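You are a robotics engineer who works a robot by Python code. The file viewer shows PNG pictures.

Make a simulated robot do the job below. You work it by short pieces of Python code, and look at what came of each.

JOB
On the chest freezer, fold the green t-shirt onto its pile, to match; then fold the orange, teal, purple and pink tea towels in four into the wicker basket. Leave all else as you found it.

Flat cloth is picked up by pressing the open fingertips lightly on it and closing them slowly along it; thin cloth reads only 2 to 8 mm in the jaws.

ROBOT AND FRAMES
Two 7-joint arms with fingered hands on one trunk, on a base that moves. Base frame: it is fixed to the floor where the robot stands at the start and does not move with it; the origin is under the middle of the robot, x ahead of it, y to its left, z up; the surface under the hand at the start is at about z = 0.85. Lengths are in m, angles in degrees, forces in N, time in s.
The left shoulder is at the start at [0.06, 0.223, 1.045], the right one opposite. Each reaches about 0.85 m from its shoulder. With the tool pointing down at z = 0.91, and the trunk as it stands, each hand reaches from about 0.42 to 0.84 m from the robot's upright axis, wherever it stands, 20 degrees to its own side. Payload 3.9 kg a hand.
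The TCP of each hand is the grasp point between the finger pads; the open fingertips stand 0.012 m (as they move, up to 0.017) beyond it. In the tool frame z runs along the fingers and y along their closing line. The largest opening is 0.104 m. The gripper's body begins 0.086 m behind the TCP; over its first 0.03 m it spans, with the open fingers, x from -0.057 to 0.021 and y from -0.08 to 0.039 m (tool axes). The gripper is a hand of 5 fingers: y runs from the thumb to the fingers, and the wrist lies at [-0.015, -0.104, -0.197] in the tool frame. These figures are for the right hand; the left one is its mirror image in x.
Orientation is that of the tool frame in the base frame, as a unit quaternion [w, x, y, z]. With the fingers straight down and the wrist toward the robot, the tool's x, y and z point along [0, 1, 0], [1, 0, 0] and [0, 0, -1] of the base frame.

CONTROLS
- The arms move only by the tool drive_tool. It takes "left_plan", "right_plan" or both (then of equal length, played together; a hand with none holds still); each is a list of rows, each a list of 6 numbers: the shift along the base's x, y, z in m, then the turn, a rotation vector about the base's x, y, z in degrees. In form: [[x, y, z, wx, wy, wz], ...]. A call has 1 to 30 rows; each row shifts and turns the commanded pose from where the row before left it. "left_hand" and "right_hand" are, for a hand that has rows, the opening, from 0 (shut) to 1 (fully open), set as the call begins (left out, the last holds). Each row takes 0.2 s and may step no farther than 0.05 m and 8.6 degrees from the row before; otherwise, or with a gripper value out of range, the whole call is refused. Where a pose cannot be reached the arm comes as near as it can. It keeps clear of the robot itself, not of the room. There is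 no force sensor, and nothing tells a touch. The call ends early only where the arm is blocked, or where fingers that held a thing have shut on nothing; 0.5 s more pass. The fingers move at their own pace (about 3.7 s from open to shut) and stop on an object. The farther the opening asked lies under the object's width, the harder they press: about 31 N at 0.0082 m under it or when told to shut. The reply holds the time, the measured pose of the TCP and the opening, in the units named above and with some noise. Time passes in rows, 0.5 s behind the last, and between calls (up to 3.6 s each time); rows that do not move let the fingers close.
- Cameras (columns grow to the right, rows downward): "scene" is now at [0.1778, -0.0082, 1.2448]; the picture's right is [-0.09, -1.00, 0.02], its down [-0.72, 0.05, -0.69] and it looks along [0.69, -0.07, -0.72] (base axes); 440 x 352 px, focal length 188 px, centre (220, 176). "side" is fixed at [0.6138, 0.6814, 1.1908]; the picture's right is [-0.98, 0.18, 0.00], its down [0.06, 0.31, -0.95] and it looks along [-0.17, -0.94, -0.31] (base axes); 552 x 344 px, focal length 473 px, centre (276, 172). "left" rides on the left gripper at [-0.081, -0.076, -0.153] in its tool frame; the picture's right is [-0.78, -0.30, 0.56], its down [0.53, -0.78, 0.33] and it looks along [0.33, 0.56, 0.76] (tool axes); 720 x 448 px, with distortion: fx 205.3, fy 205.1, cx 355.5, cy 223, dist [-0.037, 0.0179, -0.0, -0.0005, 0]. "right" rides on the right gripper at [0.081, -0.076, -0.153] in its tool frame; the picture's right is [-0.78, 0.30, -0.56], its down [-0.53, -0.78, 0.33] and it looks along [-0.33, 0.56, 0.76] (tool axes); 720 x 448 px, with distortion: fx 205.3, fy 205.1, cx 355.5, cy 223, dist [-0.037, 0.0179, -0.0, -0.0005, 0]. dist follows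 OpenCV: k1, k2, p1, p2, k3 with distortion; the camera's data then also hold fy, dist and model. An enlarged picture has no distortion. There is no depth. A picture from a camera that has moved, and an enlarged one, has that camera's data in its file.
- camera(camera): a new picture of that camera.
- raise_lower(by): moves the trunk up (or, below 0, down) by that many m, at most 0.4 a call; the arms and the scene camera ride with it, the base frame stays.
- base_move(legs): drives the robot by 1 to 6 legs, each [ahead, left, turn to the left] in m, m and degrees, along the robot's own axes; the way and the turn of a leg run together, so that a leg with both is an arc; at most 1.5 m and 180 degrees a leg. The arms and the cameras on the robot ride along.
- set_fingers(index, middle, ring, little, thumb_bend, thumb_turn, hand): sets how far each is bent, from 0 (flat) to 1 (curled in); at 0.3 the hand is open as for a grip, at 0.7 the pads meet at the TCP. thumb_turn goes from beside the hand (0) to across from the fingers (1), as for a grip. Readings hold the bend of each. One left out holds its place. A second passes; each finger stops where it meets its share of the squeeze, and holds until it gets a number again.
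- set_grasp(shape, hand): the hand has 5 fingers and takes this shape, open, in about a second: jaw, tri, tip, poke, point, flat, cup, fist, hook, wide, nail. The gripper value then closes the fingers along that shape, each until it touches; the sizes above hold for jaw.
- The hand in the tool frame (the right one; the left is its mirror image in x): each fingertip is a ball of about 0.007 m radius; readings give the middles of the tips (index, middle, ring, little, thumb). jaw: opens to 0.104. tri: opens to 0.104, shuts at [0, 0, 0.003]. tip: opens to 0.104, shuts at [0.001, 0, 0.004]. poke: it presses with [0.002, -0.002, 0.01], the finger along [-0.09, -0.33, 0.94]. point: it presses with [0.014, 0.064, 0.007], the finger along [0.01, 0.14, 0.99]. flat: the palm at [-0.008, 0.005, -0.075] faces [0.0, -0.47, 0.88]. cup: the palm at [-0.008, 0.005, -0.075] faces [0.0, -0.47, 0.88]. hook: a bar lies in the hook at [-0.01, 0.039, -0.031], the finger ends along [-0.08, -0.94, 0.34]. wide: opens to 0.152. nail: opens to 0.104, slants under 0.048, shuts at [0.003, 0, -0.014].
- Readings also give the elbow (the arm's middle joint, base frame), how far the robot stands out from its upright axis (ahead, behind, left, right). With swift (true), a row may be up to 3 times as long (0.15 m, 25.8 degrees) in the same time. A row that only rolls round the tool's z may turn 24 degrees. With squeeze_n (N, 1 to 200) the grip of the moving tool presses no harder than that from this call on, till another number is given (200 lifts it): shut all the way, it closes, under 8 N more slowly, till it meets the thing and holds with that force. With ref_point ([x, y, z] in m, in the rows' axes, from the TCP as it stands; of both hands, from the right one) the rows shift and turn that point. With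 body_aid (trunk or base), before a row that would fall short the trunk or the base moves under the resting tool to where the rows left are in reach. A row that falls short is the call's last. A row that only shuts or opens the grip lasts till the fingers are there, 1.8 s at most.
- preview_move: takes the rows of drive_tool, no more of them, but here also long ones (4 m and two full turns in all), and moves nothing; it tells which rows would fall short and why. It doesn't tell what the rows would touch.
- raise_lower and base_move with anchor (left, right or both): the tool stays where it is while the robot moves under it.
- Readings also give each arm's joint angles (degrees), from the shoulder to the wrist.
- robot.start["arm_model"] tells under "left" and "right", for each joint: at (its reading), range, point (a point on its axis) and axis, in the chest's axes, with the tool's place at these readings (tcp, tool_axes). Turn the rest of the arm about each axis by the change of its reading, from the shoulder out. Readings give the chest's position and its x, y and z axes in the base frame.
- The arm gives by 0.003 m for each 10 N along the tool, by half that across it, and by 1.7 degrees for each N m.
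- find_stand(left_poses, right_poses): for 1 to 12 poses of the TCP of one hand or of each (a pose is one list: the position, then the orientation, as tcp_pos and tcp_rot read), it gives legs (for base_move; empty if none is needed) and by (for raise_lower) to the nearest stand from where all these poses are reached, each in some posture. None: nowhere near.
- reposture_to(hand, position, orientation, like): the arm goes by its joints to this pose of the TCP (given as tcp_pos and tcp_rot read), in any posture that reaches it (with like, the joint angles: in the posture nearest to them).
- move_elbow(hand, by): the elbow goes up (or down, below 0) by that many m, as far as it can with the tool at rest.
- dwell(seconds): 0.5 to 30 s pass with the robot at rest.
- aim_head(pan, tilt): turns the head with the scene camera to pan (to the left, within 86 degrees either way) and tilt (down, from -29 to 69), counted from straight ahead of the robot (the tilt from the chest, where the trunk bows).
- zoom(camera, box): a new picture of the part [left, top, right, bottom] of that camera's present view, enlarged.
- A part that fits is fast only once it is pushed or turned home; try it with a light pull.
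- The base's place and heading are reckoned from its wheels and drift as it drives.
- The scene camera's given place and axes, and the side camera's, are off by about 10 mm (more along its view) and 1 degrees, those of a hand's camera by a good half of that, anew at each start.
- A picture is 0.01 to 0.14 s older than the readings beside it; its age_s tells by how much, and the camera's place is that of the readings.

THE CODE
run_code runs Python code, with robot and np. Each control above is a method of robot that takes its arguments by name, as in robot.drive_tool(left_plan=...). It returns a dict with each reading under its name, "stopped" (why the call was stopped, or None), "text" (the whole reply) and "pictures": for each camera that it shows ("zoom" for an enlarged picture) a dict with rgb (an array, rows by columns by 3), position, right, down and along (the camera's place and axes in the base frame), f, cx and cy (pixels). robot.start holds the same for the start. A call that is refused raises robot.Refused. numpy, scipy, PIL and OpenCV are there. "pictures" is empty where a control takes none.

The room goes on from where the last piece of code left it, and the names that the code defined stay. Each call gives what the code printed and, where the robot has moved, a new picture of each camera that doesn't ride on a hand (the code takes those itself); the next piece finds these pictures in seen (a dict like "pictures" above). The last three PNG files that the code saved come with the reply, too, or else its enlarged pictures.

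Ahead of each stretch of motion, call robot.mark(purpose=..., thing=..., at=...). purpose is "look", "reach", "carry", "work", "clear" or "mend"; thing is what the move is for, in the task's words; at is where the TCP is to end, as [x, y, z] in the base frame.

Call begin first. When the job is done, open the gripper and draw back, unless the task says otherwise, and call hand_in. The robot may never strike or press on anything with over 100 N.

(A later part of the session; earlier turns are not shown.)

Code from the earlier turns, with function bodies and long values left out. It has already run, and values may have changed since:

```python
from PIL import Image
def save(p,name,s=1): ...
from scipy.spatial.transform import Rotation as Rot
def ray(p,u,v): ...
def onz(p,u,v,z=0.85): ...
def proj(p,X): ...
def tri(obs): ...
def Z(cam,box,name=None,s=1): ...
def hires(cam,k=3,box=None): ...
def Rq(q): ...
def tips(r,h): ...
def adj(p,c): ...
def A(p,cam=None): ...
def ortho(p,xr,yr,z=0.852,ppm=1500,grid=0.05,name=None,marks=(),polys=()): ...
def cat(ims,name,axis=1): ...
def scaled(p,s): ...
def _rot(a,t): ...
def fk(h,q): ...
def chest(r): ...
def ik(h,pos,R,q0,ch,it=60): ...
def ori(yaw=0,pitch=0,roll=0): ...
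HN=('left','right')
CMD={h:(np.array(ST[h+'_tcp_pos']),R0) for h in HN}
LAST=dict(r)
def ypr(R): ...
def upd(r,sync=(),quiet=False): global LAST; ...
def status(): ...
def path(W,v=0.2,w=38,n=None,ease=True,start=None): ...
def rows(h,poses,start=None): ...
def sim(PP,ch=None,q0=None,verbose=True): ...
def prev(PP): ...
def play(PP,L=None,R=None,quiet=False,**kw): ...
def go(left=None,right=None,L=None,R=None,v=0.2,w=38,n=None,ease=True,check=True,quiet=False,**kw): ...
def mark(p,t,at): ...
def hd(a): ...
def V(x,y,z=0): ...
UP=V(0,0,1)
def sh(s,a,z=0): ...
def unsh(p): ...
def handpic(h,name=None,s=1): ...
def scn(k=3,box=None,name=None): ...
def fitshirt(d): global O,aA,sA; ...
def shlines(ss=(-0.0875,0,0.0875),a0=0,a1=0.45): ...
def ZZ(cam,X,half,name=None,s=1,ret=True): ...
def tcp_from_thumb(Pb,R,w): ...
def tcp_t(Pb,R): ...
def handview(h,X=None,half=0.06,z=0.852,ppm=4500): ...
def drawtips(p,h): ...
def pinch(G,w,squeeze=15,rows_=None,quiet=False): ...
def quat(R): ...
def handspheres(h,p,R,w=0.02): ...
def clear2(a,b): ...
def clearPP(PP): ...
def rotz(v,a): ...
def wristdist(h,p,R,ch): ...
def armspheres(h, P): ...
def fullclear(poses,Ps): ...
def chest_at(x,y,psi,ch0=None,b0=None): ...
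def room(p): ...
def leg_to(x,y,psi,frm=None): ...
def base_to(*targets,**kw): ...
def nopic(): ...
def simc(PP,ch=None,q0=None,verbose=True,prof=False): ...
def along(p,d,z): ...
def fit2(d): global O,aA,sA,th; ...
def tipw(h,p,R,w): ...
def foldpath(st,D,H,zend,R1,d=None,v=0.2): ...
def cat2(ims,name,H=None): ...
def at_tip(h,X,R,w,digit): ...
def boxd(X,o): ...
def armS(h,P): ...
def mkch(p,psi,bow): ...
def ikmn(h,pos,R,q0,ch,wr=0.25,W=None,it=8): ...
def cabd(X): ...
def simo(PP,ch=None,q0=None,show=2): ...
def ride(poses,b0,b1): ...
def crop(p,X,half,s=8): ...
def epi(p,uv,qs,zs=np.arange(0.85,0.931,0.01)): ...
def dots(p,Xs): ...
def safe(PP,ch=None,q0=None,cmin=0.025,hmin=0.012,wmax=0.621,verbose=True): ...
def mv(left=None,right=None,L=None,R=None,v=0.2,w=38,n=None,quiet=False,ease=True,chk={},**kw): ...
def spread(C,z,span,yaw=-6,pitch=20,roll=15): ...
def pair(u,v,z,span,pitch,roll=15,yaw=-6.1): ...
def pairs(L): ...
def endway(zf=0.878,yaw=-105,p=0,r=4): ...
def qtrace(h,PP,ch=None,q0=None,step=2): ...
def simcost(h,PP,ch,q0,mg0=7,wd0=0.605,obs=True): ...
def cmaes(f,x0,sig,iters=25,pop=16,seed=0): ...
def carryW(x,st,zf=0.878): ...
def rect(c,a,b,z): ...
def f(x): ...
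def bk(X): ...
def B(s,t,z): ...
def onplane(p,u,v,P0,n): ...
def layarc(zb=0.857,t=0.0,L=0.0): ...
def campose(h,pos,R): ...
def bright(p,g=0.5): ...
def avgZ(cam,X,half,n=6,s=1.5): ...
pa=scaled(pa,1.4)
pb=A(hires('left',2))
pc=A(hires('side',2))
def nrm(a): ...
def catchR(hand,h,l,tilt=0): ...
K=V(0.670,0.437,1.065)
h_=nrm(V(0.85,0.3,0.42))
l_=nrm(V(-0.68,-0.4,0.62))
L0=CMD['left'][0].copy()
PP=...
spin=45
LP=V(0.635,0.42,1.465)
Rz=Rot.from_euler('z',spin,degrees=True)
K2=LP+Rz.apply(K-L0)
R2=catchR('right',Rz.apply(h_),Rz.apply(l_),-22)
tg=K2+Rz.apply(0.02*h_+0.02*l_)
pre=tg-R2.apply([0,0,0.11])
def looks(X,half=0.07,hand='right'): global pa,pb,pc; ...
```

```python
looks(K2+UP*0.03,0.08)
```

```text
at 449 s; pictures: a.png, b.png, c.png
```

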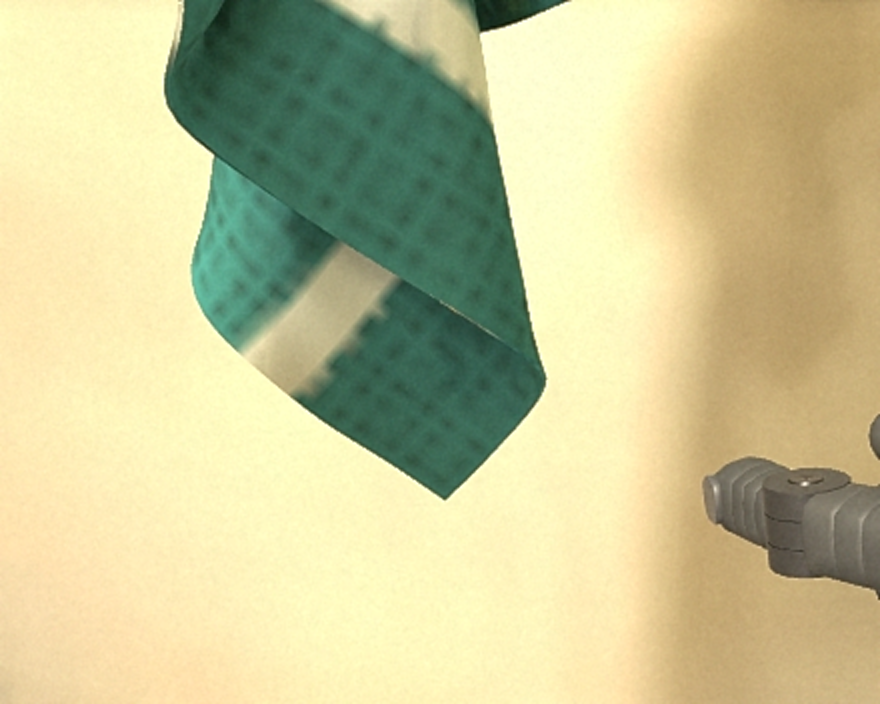

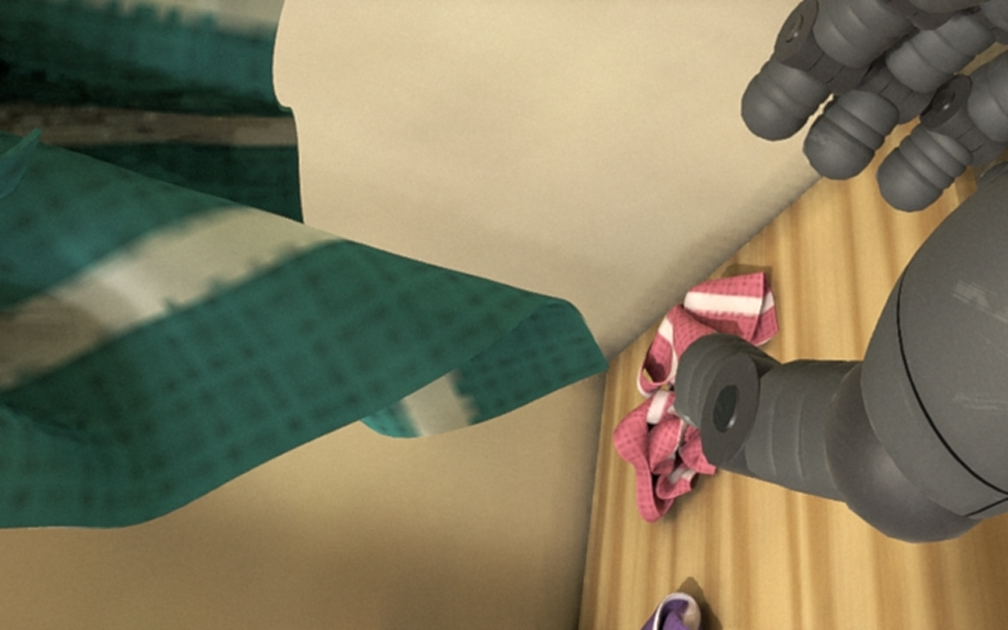

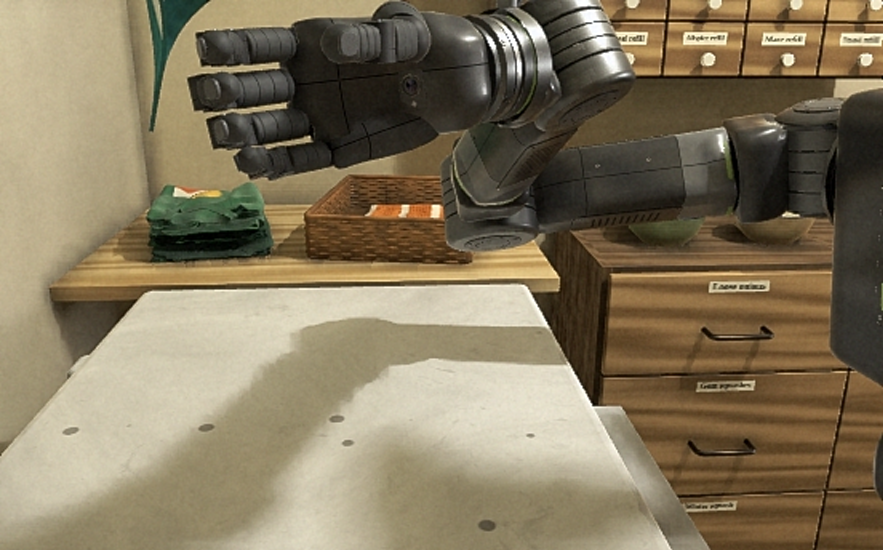

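```python
P={}
for nm,obs in dict(K=[(pa,446,499),(pb,606,371)],Ks=[(pa,446,499),(pc,151,131)],hem1=[(pa,296,397),(pb,474,424)],hem2=[(pa,244,355),(pb,420,436)],bend=[(pa,545,380),(pb,567,303)],up=[(pa,493,125),(pb,345,238)]).items():
    X,e=tri(obs);P[nm]=X;print(nm,X.round(3),e)
h1=nrm(P['hem2']-P['K']);l1=nrm(P['bend']-P['K']);print(h1,l1,h1@l1,ypr(catchR('right',h1,l1)),np.linalg.norm(P['bend']-P['K']))
pa_=ZZ('scene',K2+UP*0.03,0.08,'a.png',s=2)
```

```text
K [0.645 0.449 1.159] [[-1.9, -4.4], [4.0, 0.9]]
Ks [0.655 0.453 1.157] [[0.5, -9.2], [3.7, 7.7]]
hem1 [0.636 0.475 1.185] [[-0.8, -2.2], [1.9, 0.5]]
hem2 [0.634 0.484 1.195] [[-1.5, -5.1], [4.1, 1.2]]
bend [0.639 0.418 1.188] [[1.8, 4.7], [-4.5, -1.1]]
up [0.642 0.423 1.241] [[1.5, 10.5], [-9.3, -3.6]]
[-0.2216  0.6801  0.6989] [-0.1469 -0.7284  0.6693] 0.004940355715176072 [  2.7096  15.1445 136.3877] 0.04238265378754012
at 449 s; pictures: a.png
```

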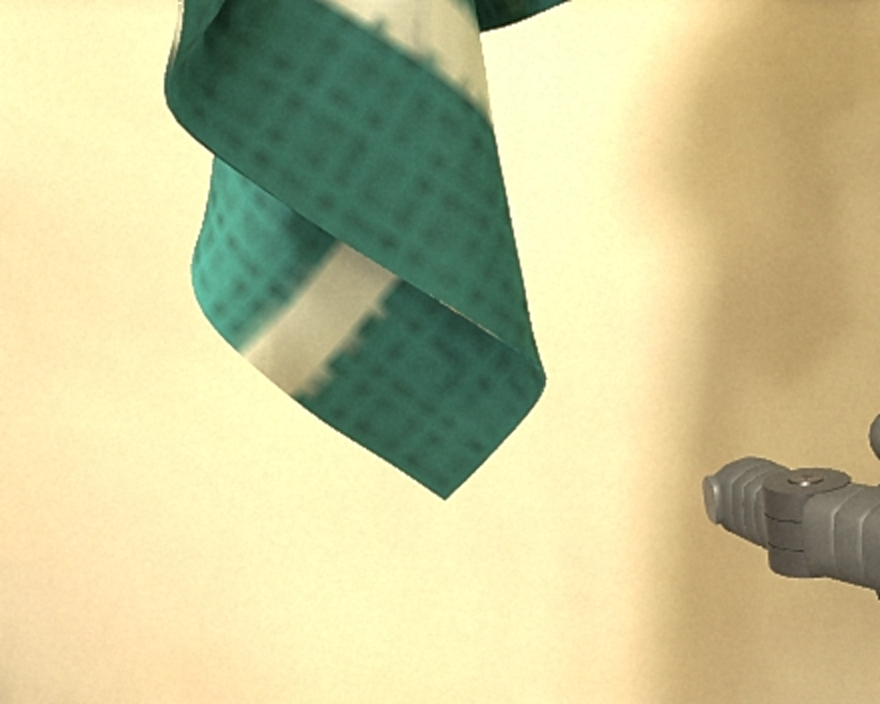

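```python
Kc=P['K']+V(0.001,0,0);tg=Kc+0.02*h1+0.021*l1
for rl in (105,112,120):
    Rc=ori(0,6,rl);W=[(tg-Rc.apply([0,0,0.055]),ori(-6,2,(rl+2*rl+93)/4)),(tg,Rc)];print(rl,end=' ');safe(path({'right':W},v=0.1))
```

```text
105 OK rows 7 hands 0.207 | r clear 0.063 top wd 0.493 margin (18, 7) err 0.000 elb [0.43 0.01 0.99] q [82, 8, -59, 85, 8, -19, 150]
112 OK rows 7 hands 0.212 | r clear 0.032 top wd 0.498 margin (15, 7) err 0.000 elb [0.42 0.03 0.95] q [76, 4, -54, 83, -4, -15, 157]
120 NOT OK rows 8 hands 0.213 | r clear -0.004 top wd 0.507 margin (8, 7) err 0.000 elb [0.4  0.06 0.92] q [69, -2, -46, 80, -17, -9, 163]
at 449 s; pictures: none, as the robot has not moved
```

```python
Rc=ori(-5,3,103);W=[(tg-Rc.apply([0,0,0.055]),ori(-10,0,99)),(tg,Rc)]
mark('reach','teal tea towel',tg)
mv(right=W,v=0.1)
looks(tg,0.05)
```

```text
OK rows 7 hands 0.204 | r clear 0.071 top wd 0.481 margin (18, 7) err 0.000 elb [0.43 0.01 0.99] q [83, 8, -59, 88, 7, -29, 151]
INFO: ["right joints allow a turn about the tool's z of: [130.0, -120.0]"]
L [0.6357 0.4235 1.4638] err mm [ 0.7  3.5 -1.2] ypr [34.9 47.   0.1] w 0.0 tipz [1.457  1.4561 1.4457] q [156, 4, -102, 44, 58, -87, 55]
R [0.6395 0.4496 1.1882] err mm [0.7 2.1 0.8] ypr [ -5.4   3.  102.8] w 0.0406 tipz [1.1897 1.1726 1.1797] q [82, 6, -57, 88, 9, -30, 147]
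t 451.7 base [0.0543, 0.2426, 2.3] chest [0.0649, 0.2446, 1.0724] bow 8.5
elbows [0.273, 0.48, 1.341] [0.43, 0.018, 0.985] bend [0.69, 0.7, 0.71, 0.72, 0.7] [0.55, 0.55, 0.54, 0.55, 0.54]
at 452 s; pictures: scene, side, a.png, b.png, c.png
```

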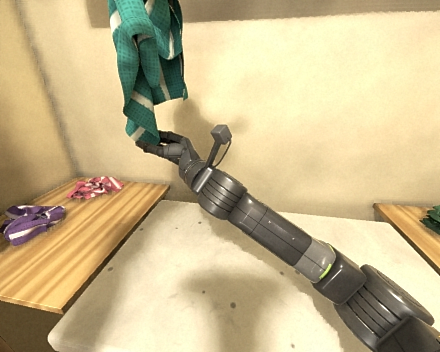

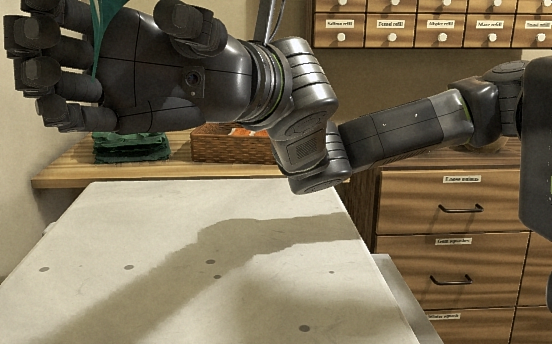

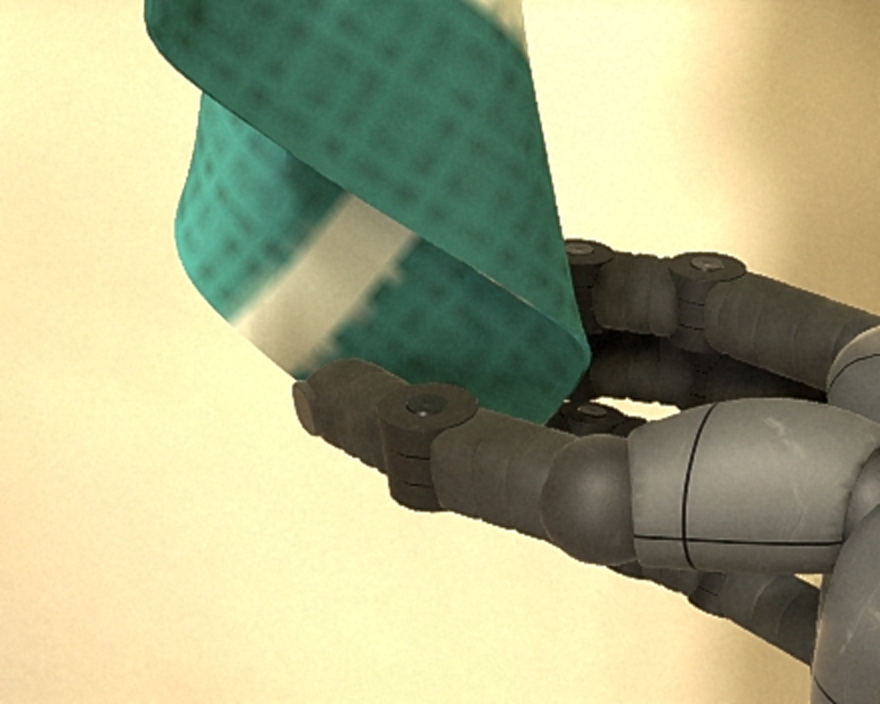

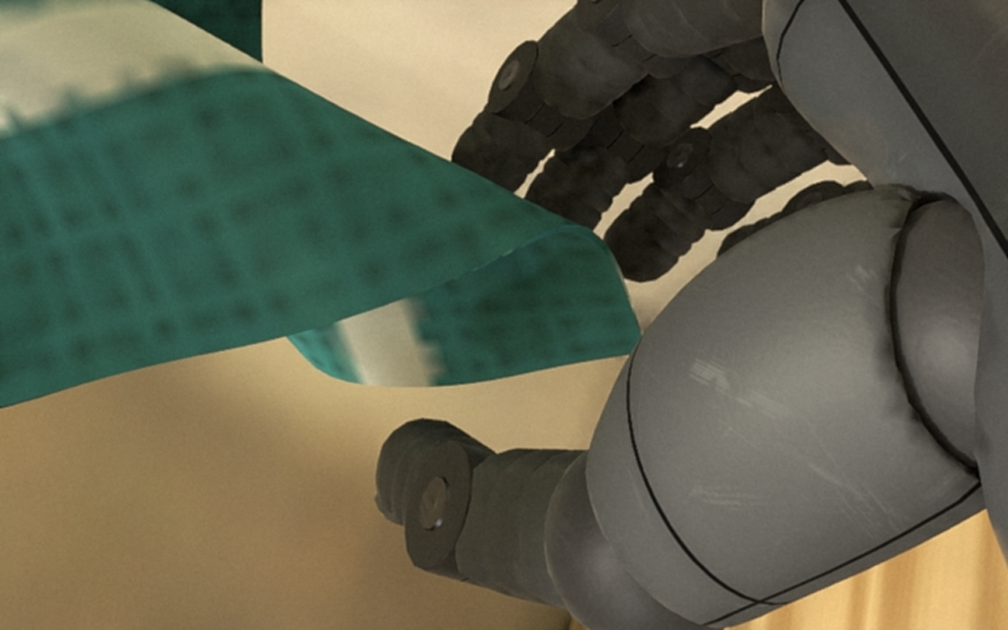

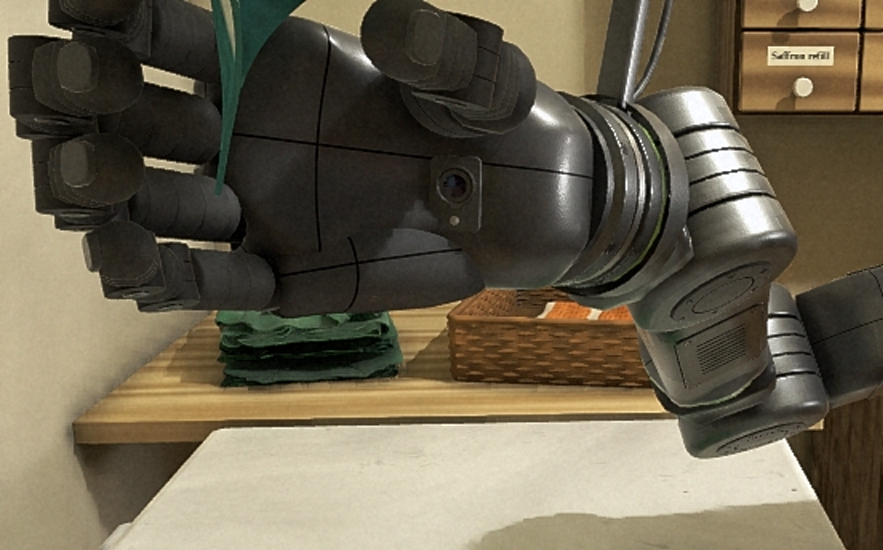

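```python
WL=[(V(0.64,0.45,1.42),ori(25,44)),(V(0.645,0.49,1.37),ori(15,40)),(V(0.645,0.51,1.33),ori(8,36))]
WR=[(V(0.635,0.36,1.23),ori(-3,15,75)),(V(0.625,0.30,1.32),ori(0,30,45)),(V(0.62,0.29,1.42),ori(0,40,22))]
PP=path({'left':WL,'right':WR});print([round(np.linalg.norm(a[0]-b[0]),2) for a,b in zip(PP['left'],PP['right'])]);assert safe(PP)
mark('work','teal tea towel',WR[-1][0])
pinch({'right':V(0,0,0)},0.041,squeeze=25,quiet=True);print(LAST['right_bend'])
mv(left=WL,right=WR)
pa=scn(3,[60,0,330,300],'a.png');save(handpic('right'),'b.png')
```

```text
[np.float64(0.27), np.float64(0.25), np.float64(0.23), np.float64(0.22), np.float64(0.21), np.float64(0.2), np.float64(0.19), np.float64(0.19), np.float64(0.2), np.float64(0.2), np.float64(0.21), np.float64(0.23), np.float64(0.24)]
OK rows 13 hands 0.081 | l clear 0.12 rack wd 0.595 margin (14, 1) err 0.000 elb [0.26 0.67 1.26] q [147, 40, -95, 81, 70, -71, 48] | r clear 0.081 top wd 0.555 margin (17, 1) err 0.000 elb [ 0.3  -0.02  1.33] q [153, 13, -93, 64, 81, -60, 65]
INFO: ["right joints allow a turn about the tool's z of: [130.0, -120.0]"]
[0.7, 0.7, 0.72, 0.72, 0.7, 1.0]
OK rows 13 hands 0.081 | l clear 0.12 rack wd 0.595 margin (14, 1) err 0.000 elb [0.26 0.67 1.26] q [147, 40, -95, 81, 70, -71, 48] | r clear 0.081 top wd 0.555 margin (17, 1) err 0.000 elb [ 0.3  -0.02  1.33] q [153, 13, -93, 64, 81, -60, 65]
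INFO: ["left joints allow a turn about the tool's z of: [90.0, -100.0]", "right joints allow a turn about the tool's z of: [50.0, -80.0]"]
L [0.6454 0.5129 1.329 ] err mm [ 0.4  2.9 -1. ] ypr [ 8.  35.8 -0.2] w 0.0 tipz [1.321  1.3199 1.312 ] q [147, 40, -94, 81, 70, -72, 48]
R [0.6204 0.2919 1.4203] err mm [0.4 1.9 0.3] ypr [ 0.  39.8 21.8] w 0.0 tipz [1.4136 1.41   1.4045] q [151, 13, -89, 64, 78, -63, 64]
t 459.4 base [0.0543, 0.2426, 2.3] chest [0.0645, 0.2449, 1.0721] bow 8.5
elbows [0.259, 0.673, 1.262] [0.311, -0.023, 1.324] bend [0.69, 0.7, 0.71, 0.72, 0.7] [0.69, 0.7, 0.72, 0.72, 0.7]
at 461 s; pictures: scene, side, a.png, b.png
```

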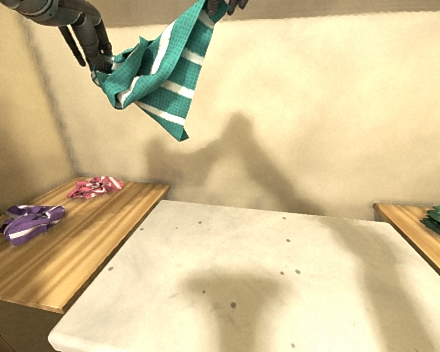

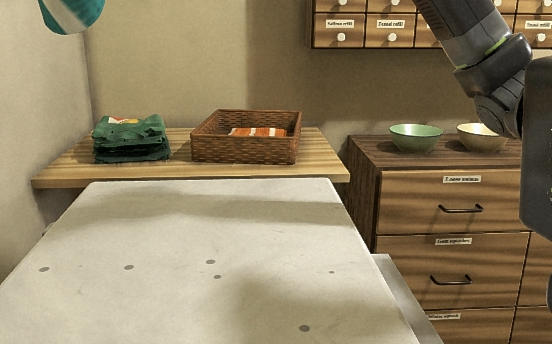

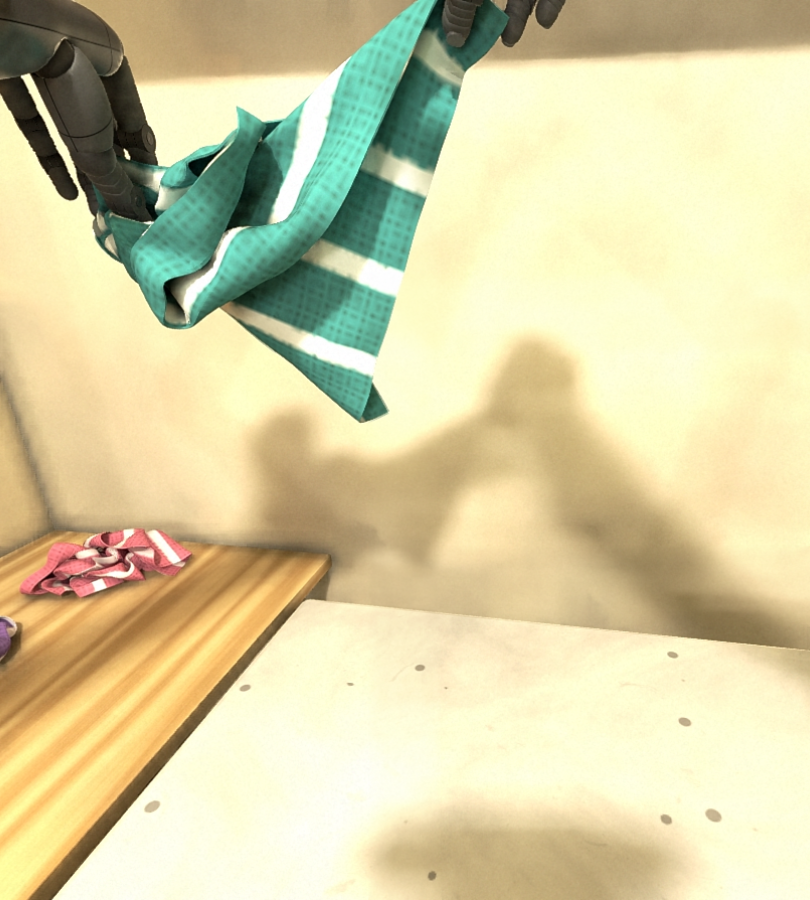

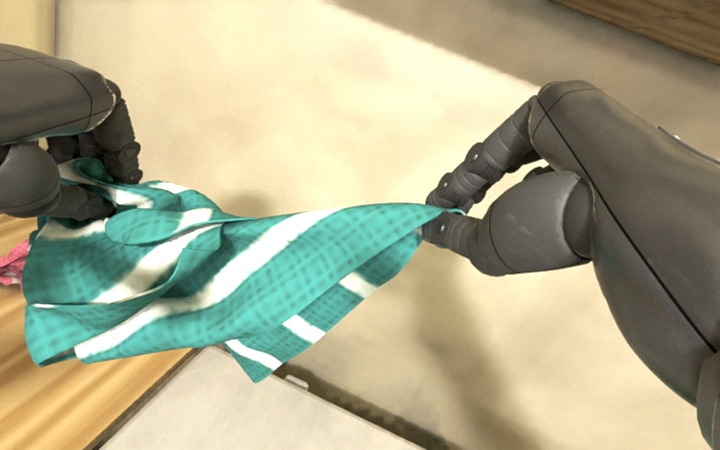

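```python
RH=(V(0.62,0.25,1.48),ori(0,42,12))
PP=path({'left':[(CMD['left'][0]+V(0,0.005,0.005),None)],'right':[(V(0.62,0.275,1.45),ori(0,41,17))]},n=5,ease=False)
P2=path({'left':[(V(0.635,0.52,1.26),ori(6,28,-30)),(V(0.615,0.45,1.13),ori(3,8,-78))],'right':[RH,RH]},start={h:PP[h][-1] for h in HN})
for h in HN: PP[h]+=P2[h]
safe(PP);qtrace('left',PP)
```

```text
OK rows 18 hands 0.104 | l clear 0.028 rack wd 0.509 margin (23, 1) err 0.000 elb [0.23 0.77 1.07] q [97, 66, -74, 97, 138, -27, 31] | r clear 0.25 top wd 0.597 margin (14, 1) err 0.000 elb [0.29 0.01 1.34] q [155, 6, -89, 45, 81, -69, 47]
1 [0.645 0.512 1.332] [ 8. 36.  0.] [147, 40, -94, 81, 70, -71, 47] e 0.0 0.0 elb [0.26 0.67 1.26] wd 0.507
3 [0.645 0.514 1.334] [ 8. 36.  0.] [147, 40, -94, 80, 70, -71, 47] e 0.0 0.0 elb [0.26 0.67 1.26] wd 0.508
5 [0.644 0.516 1.327] [ 8. 35. -3.] [146, 42, -93, 81, 72, -70, 47] e 0.0 0.0 elb [0.26 0.68 1.25] wd 0.506
7 [0.64  0.52  1.294] [  7.  31. -17.] [140, 50, -89, 84, 81, -63, 47] e 0.0 0.0 elb [0.25 0.71 1.22] wd 0.494
9 [0.635 0.52  1.261] [  6.  28. -30.] [133, 56, -85, 87, 92, -55, 44] e 0.0 0.0 elb [0.24 0.74 1.18] wd 0.486
11 [0.63  0.514 1.227] [  7.  23. -43.] [126, 61, -83, 89, 102, -49, 44] e 0.0 0.0 elb [0.23 0.75 1.15] wd 0.478
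13 [0.625 0.497 1.192] [  7.  17. -56.] [118, 65, -82, 92, 113, -41, 43] e 0.0 0.0 elb [0.23 0.76 1.12] wd 0.467
15 [0.619 0.473 1.157] [  5.  12. -69.] [107, 66, -79, 95, 126, -32, 38] e 0.0 0.0 elb [0.23 0.77 1.09] wd 0.455
17 [0.615 0.45  1.13 ] [  3.   8. -78.] [97, 66, -74, 97, 138, -27, 31] e 0.0 0.0 elb [0.23 0.77 1.07] wd 0.446
at 461 s; pictures: none, as the robot has not moved
```

```python
RH=(V(0.63,0.15,1.48),ori(0,42,12))
PP=path({'left':[(CMD['left'][0]+V(0,0.0,0.005),None)],'right':[(V(0.62,0.275,1.45),ori(0,41,17))]},n=5,ease=False)
P2=path({'left':[(V(0.65,0.47,1.27),ori(2,28,-25)),(V(0.635,0.35,1.14),ori(0,8,-76))],'right':[(V(0.628,0.18,1.478),ori(0,42,13)),RH]},start={h:PP[h][-1] for h in HN})
for h in HN: PP[h]+=P2[h]
ok=safe(PP,cmin=0.05)
if ok:
    mark('reach','teal tea towel',PP['left'][-1][0])
    play(PP,L=0.42);print(LAST['left_elbow'])
```

```text
OK rows 18 hands 0.104 | l clear 0.059 rack wd 0.509 margin (23, 1) err 0.000 elb [0.3  0.73 1.08] q [101, 52, -77, 96, 117, -23, 52] | r clear 0.25 top wd 0.582 margin (15, 1) err 0.000 elb [ 0.29 -0.06  1.33] q [155, 20, -88, 53, 82, -68, 41]
INFO: ["left joints allow a turn about the tool's z of: [120.0, -130.0]", "right joints allow a turn about the tool's z of: [50.0, -50.0]"]
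L [0.6354 0.3527 1.1388] err mm [ 0.4  2.7 -1.2] ypr [  0.    7.9 -76.2] w 0.0441 tipz [1.141  1.1239 1.1271] q [100, 53, -77, 97, 118, -23, 51]
R [0.6302 0.1509 1.4807] err mm [0.2 0.9 0.7] ypr [ 0.1 42.  11.6] w 0.0 tipz [1.4732 1.4714 1.4643] q [155, 20, -89, 53, 82, -68, 41]
t 465.5 base [0.0543, 0.2426, 2.3] chest [0.0644, 0.2449, 1.0726] bow 8.4
[0.294, 0.727, 1.08]
at 466 s; pictures: scene, side
```

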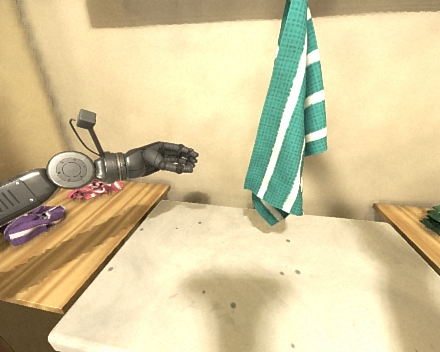

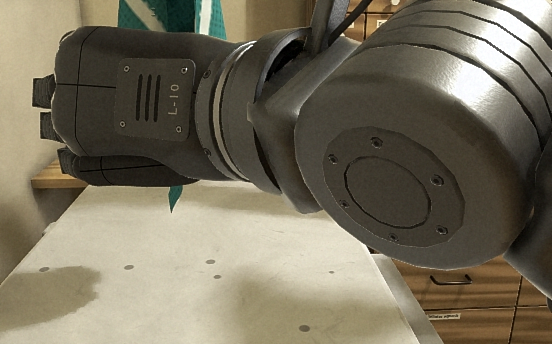

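```python
looks(V(0.62,0.18,1.09),0.11,'left')
```

```text
at 471 s; pictures: a.png, b.png, c.png
```

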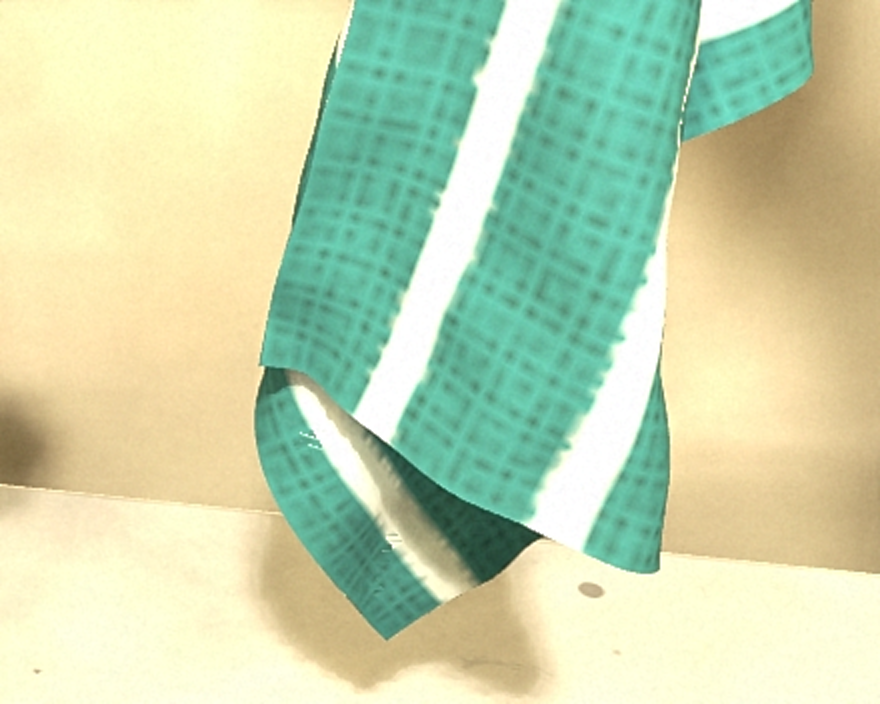

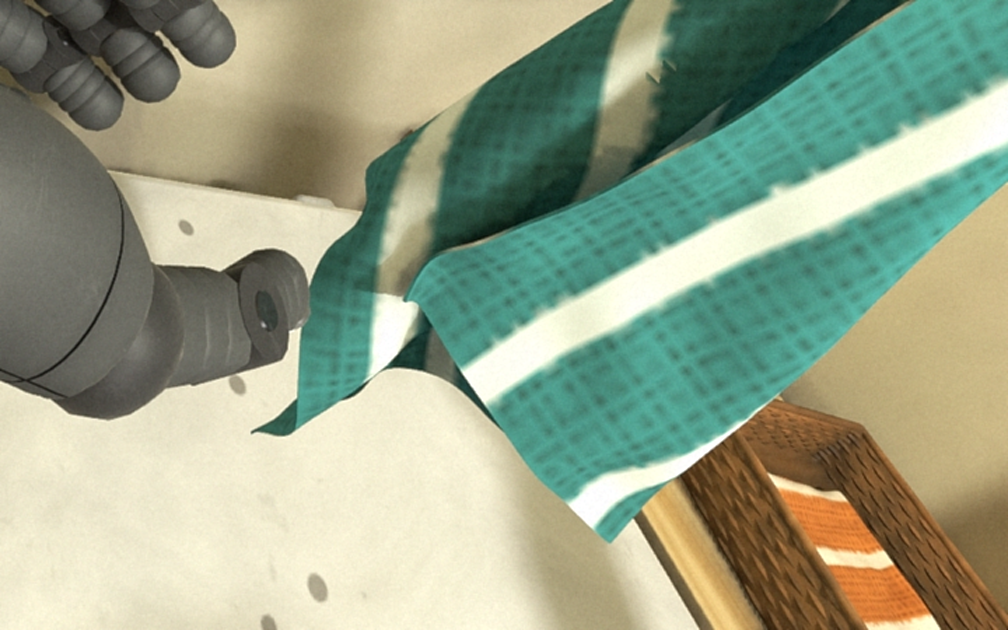

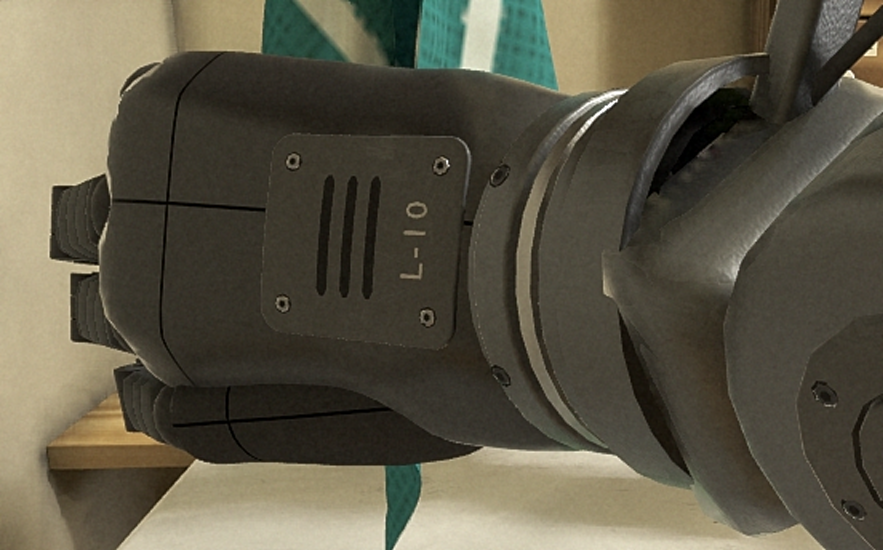

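```python
def T3(d):
    global P;P={}
    for nm,obs in d.items():
        X,e=tri(obs);P[nm]=X;print(nm,X.round(3),e)
T3(dict(K=[(pa,260,366),(pb,404,299)],hem1=[(pa,356,416),(pb,461,371)],hem2=[(pa,390,443),(pb,488,409)],hem3=[(pa,532,526),(pb,567,501)],n1=[(pa,476,80),(pb,903,128)],n2=[(pa,432,212),(pb,773,190)],low=[(pa,386,640),(pb,252,432)],back=[(pa,256,430),(pb,297,425)]))
print(np.linalg.norm(P['K']-CMD['right'][0]),np.linalg.norm(P['low']-CMD['right'][0]))
h1=nrm(P['hem2']-P['K']);l1=nrm(P['n1']-P['hem1']);print(h1,l1,h1@l1,ypr(catchR('left',h1,l1)))
```

```text
K [0.626 0.236 1.086] [[6.1, -14.5], [-8.2, 13.8]]
hem1 [0.606 0.207 1.077] [[2.6, -5.7], [-3.0, 5.1]]
hem2 [0.595 0.198 1.074] [[1.4, -3.0], [-1.5, 2.7]]
hem3 [0.565 0.16  1.064] [[-2.7, 5.5], [2.5, -4.6]]
n1 [0.589 0.187 1.208] [[4.5, -68.1], [-39.1, 53.3]]
n2 [0.593 0.192 1.171] [[10.2, -71.5], [-35.4, 58.3]]
low [0.642 0.185 0.96 ] [[1.2, -2.1], [-1.1, 1.9]]
back [0.619 0.243 1.049] [[-18.7, 29.1], [20.7, -30.3]]
0.4029783662988971 0.5216960406822653
[-0.614  -0.7533 -0.2357] [-0.1278 -0.1516  0.9801] -0.03835571068397832 [-39.2301   0.1855 -76.3671]
at 471 s; pictures: none, as the robot has not moved
```

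```python
def curvex(p,poly,q,uv):
    """point of q's ray uv that falls on the polyline in p"""
    poly=np.array(poly,float);pts=np.vstack([np.linspace(a,b,40) for a,b in zip(poly[:-1],poly[1:])])
    d=ray(q,*uv);ts=np.arange(0.05,0.9,0.0005);X=np.array(q['position'])+ts[:,None]*d
    U=proj(p,X);D=np.linalg.norm(U[:,None]-pts[None],axis=2).min(1);i=D.argmin();return X[i],D[i]
front=[(350,0),(325,110),(295,220),(272,300),(260,366)];back=[(345,20),(315,130),(290,230),(268,350),(254,420),(265,480),(310,555),(386,640)]
for uv in [(404,299),(425,265),(470,245),(560,208),(700,140)]:
    X,e=curvex(pa,front,pb,uv);print('front',uv,X.round(3),round(e,1))
for uv in [(297,425),(300,350),(312,280),(340,238),(366,190),(412,130),(520,60)]:
    X,e=curvex(pa,back,pb,uv);print('back',uv,X.round(3),round(e,1))
pa2=ZZ('scene',P['K'],0.04,'a.png',s=2);pb2=ZZ('left',P['K'],0.04,'b.png',s=1.4)
```

```text
front (404, 299) [0.627 0.236 1.092] 0.6
front (425, 265) [0.632 0.234 1.104] 0.9
front (470, 245) [0.629 0.231 1.119] 0.2
front (560, 208) [0.622 0.227 1.148] 0.7
front (700, 140) [0.615 0.22  1.19 ] 1.4
back (297, 425) [0.622 0.221 1.017] 0.7
back (300, 350) [0.636 0.236 1.045] 0.2
back (312, 280) [0.653 0.235 1.062] 0.3
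back (340, 238) [0.658 0.233 1.079] 1.3
back (366, 190) [0.666 0.23  1.097] 0.7
back (412, 130) [0.673 0.226 1.122] 0.2
back (520, 60) [0.668 0.219 1.165] 0.9
at 473 s; pictures: a.png, b.png
```

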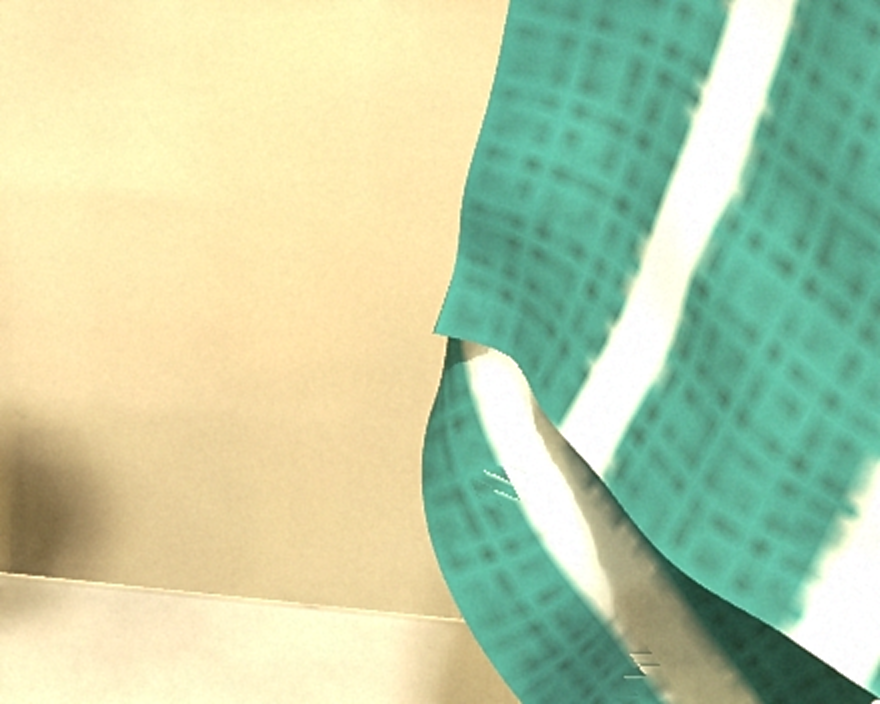

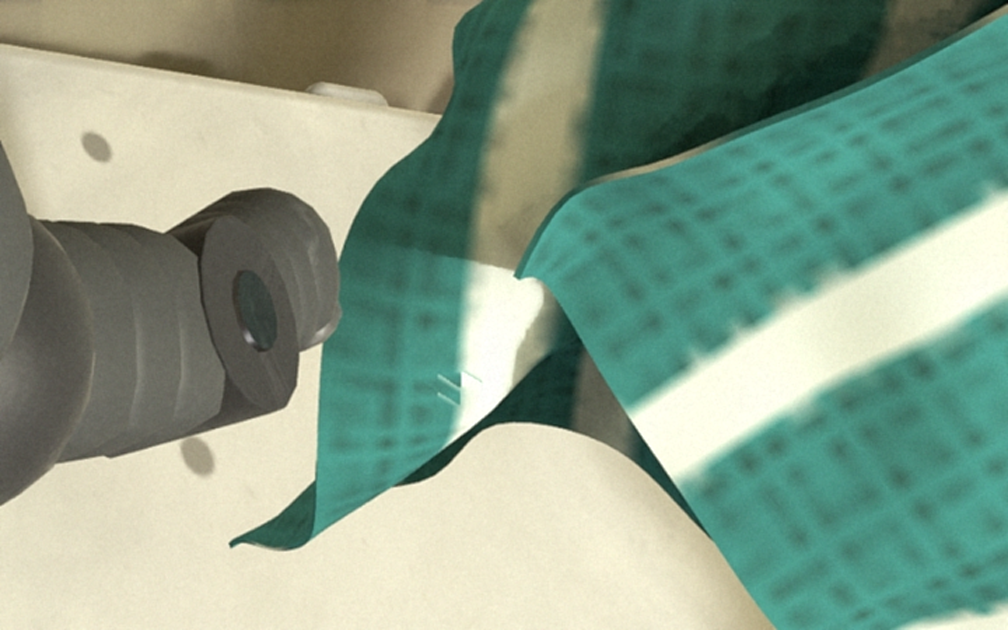

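```python
tg=V(0.616,0.218,1.106);Rc=ori(-30,2,-78)
W=[(tg-Rc.apply([0,0,0.06]),ori(-24,4,-77)),(tg,Rc)]
mark('reach','teal tea towel',tg)
mv(left=W,L=0.3,v=0.1)
looks(tg,0.05,'left')
```

```text
OK rows 9 hands 0.307 | l clear 0.069 rack wd 0.543 margin (26, 5) err 0.000 elb [0.39 0.61 1.04] q [91, 26, -64, 72, 137, -50, 24]
INFO: ["left joints allow a turn about the tool's z of: [70.0, -90.0]"]
L [0.6164 0.2194 1.1053] err mm [ 0.4  1.4 -0.7] ypr [-30.1   2.1 -78.2] w 0.0293 tipz [1.1042 1.0872 1.097 ] q [91, 26, -65, 72, 138, -50, 24]
R [0.6304 0.1498 1.4807] err mm [ 0.4 -0.2  0.7] ypr [-0.1 42.1 11.8] w 0.0 tipz [1.4732 1.4714 1.4643] q [155, 20, -89, 54, 82, -68, 41]
t 475.9 base [0.0543, 0.2426, 2.3] chest [0.0646, 0.2442, 1.0734] bow 8.4
elbows [0.386, 0.61, 1.038] [0.288, -0.062, 1.332] bend [0.58, 0.58, 0.58, 0.58, 0.59] [0.69, 0.7, 0.72, 0.72, 0.7]
at 477 s; pictures: scene, side, a.png, b.png, c.png
```

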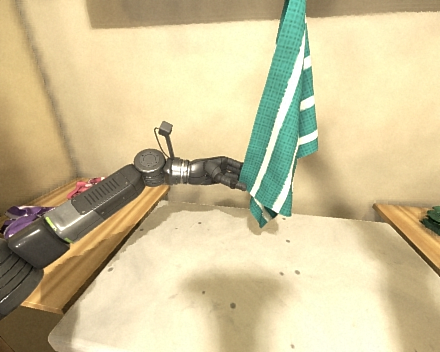

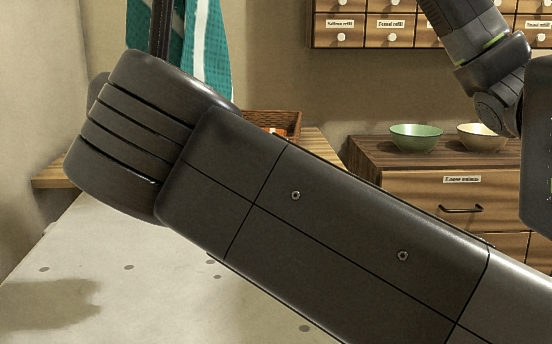

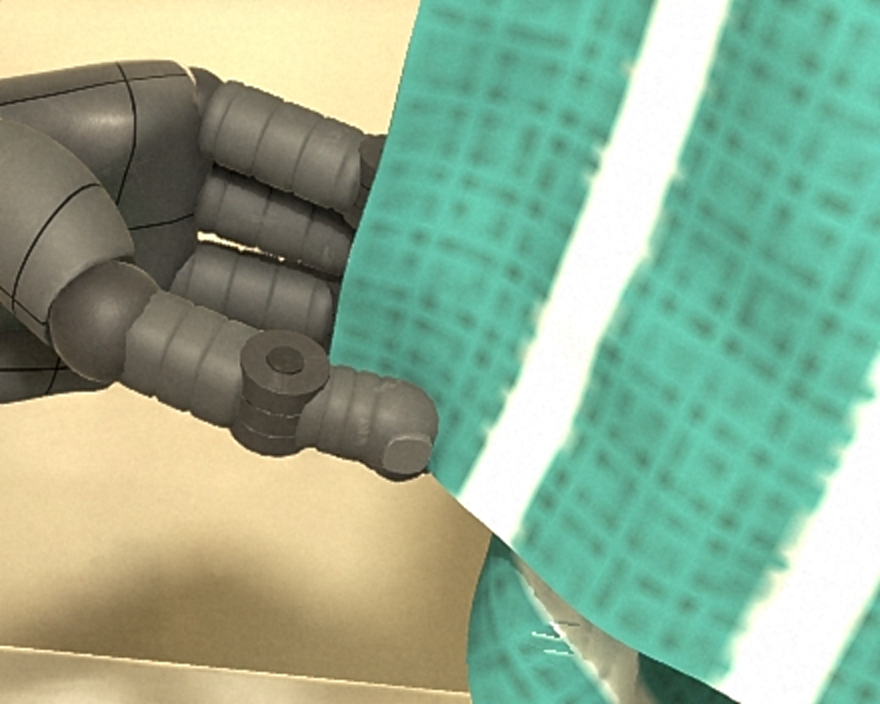

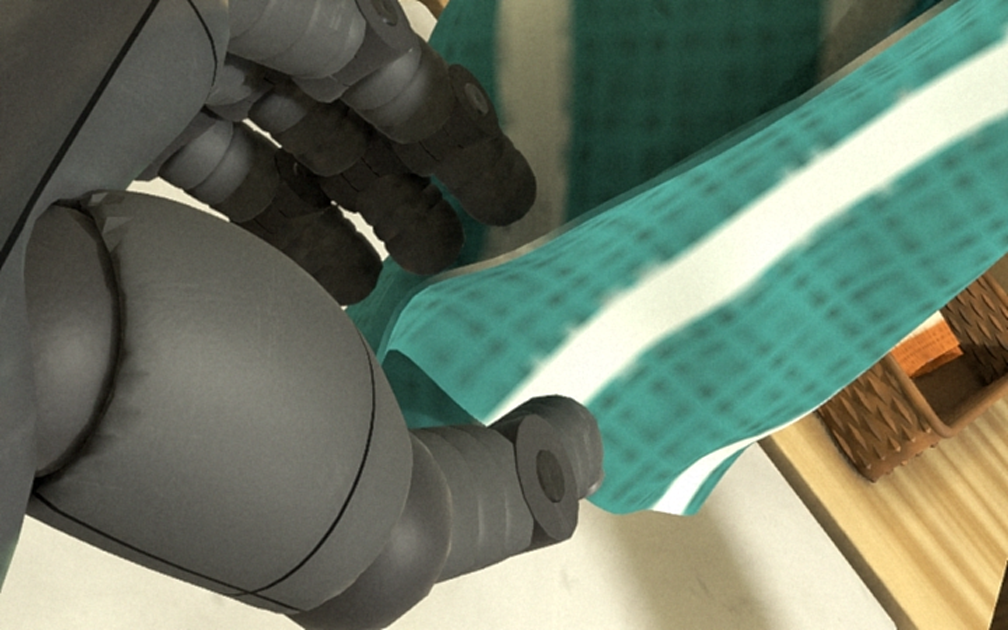

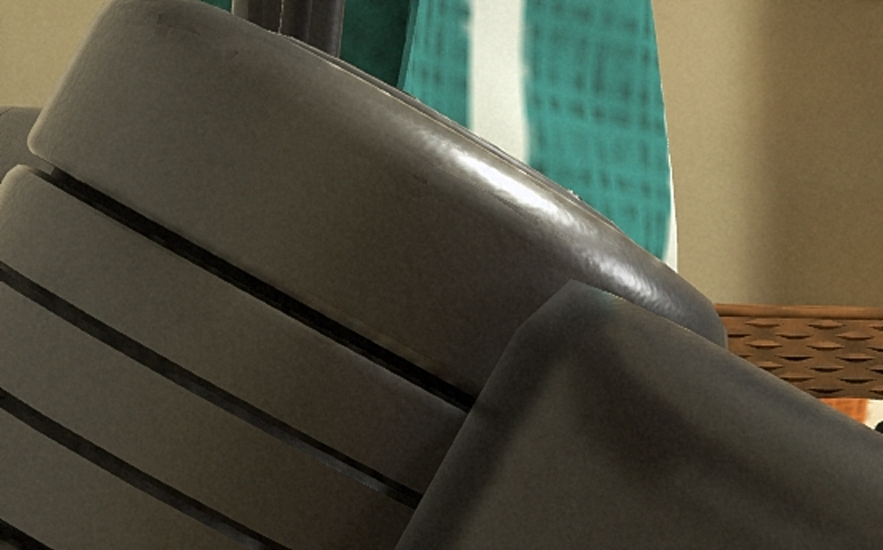

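```python
W=spread((0.715,0.055),1.225,0.382,pitch=24,roll=10)
PP=path(W);print([round(float(np.linalg.norm(a[0]-b[0])),3) for a,b in zip(PP['left'],PP['right'])]);assert safe(PP)
mark('work','teal tea towel',W['left'][-1][0])
pinch({'left':V(0,0,0)},0.03,squeeze=25,quiet=True);print(LAST['left_bend'])
mv(**W)
```

```text
[0.375, 0.366, 0.357, 0.347, 0.354, 0.357, 0.353, 0.354, 0.357, 0.362, 0.369, 0.377, 0.382]
NOT OK rows 13 hands 0.228 | l clear 0.136 top wd 0.578 margin (28, 5) err 0.000 elb [0.36 0.51 1.26] q [135, 8, -101, 55, 89, -54, 48] | r clear 0.232 hand-wall wd 0.625 margin (8, 4) err 0.000 elb [ 0.28 -0.24  1.19] q [137, 57, -93, 72, 85, -64, 27]
Traceback (most recent call last):
  File "code223", line 2, in <module>
    PP=path(W);print([round(float(np.linalg.norm(a[0]-b[0])),3) for a,b in zip(PP['left'],PP['right'])]);assert safe(PP)
                                                                                                                ~~~~^^^^
AssertionError
at 477 s; pictures: none, as the robot has not moved
```

```python
pa=scn(3,[130,30,400,280],'a.png');pb=handpic('left');pr=handpic('right');Image.fromarray(np.vstack([pb['rgb'],pr['rgb']]).astype(np.uint8)).save('b.png');pc=A(hires('side',2));save(pc,'c.png')
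```

```text
at 477 s; pictures: a.png, b.png, c.png
```

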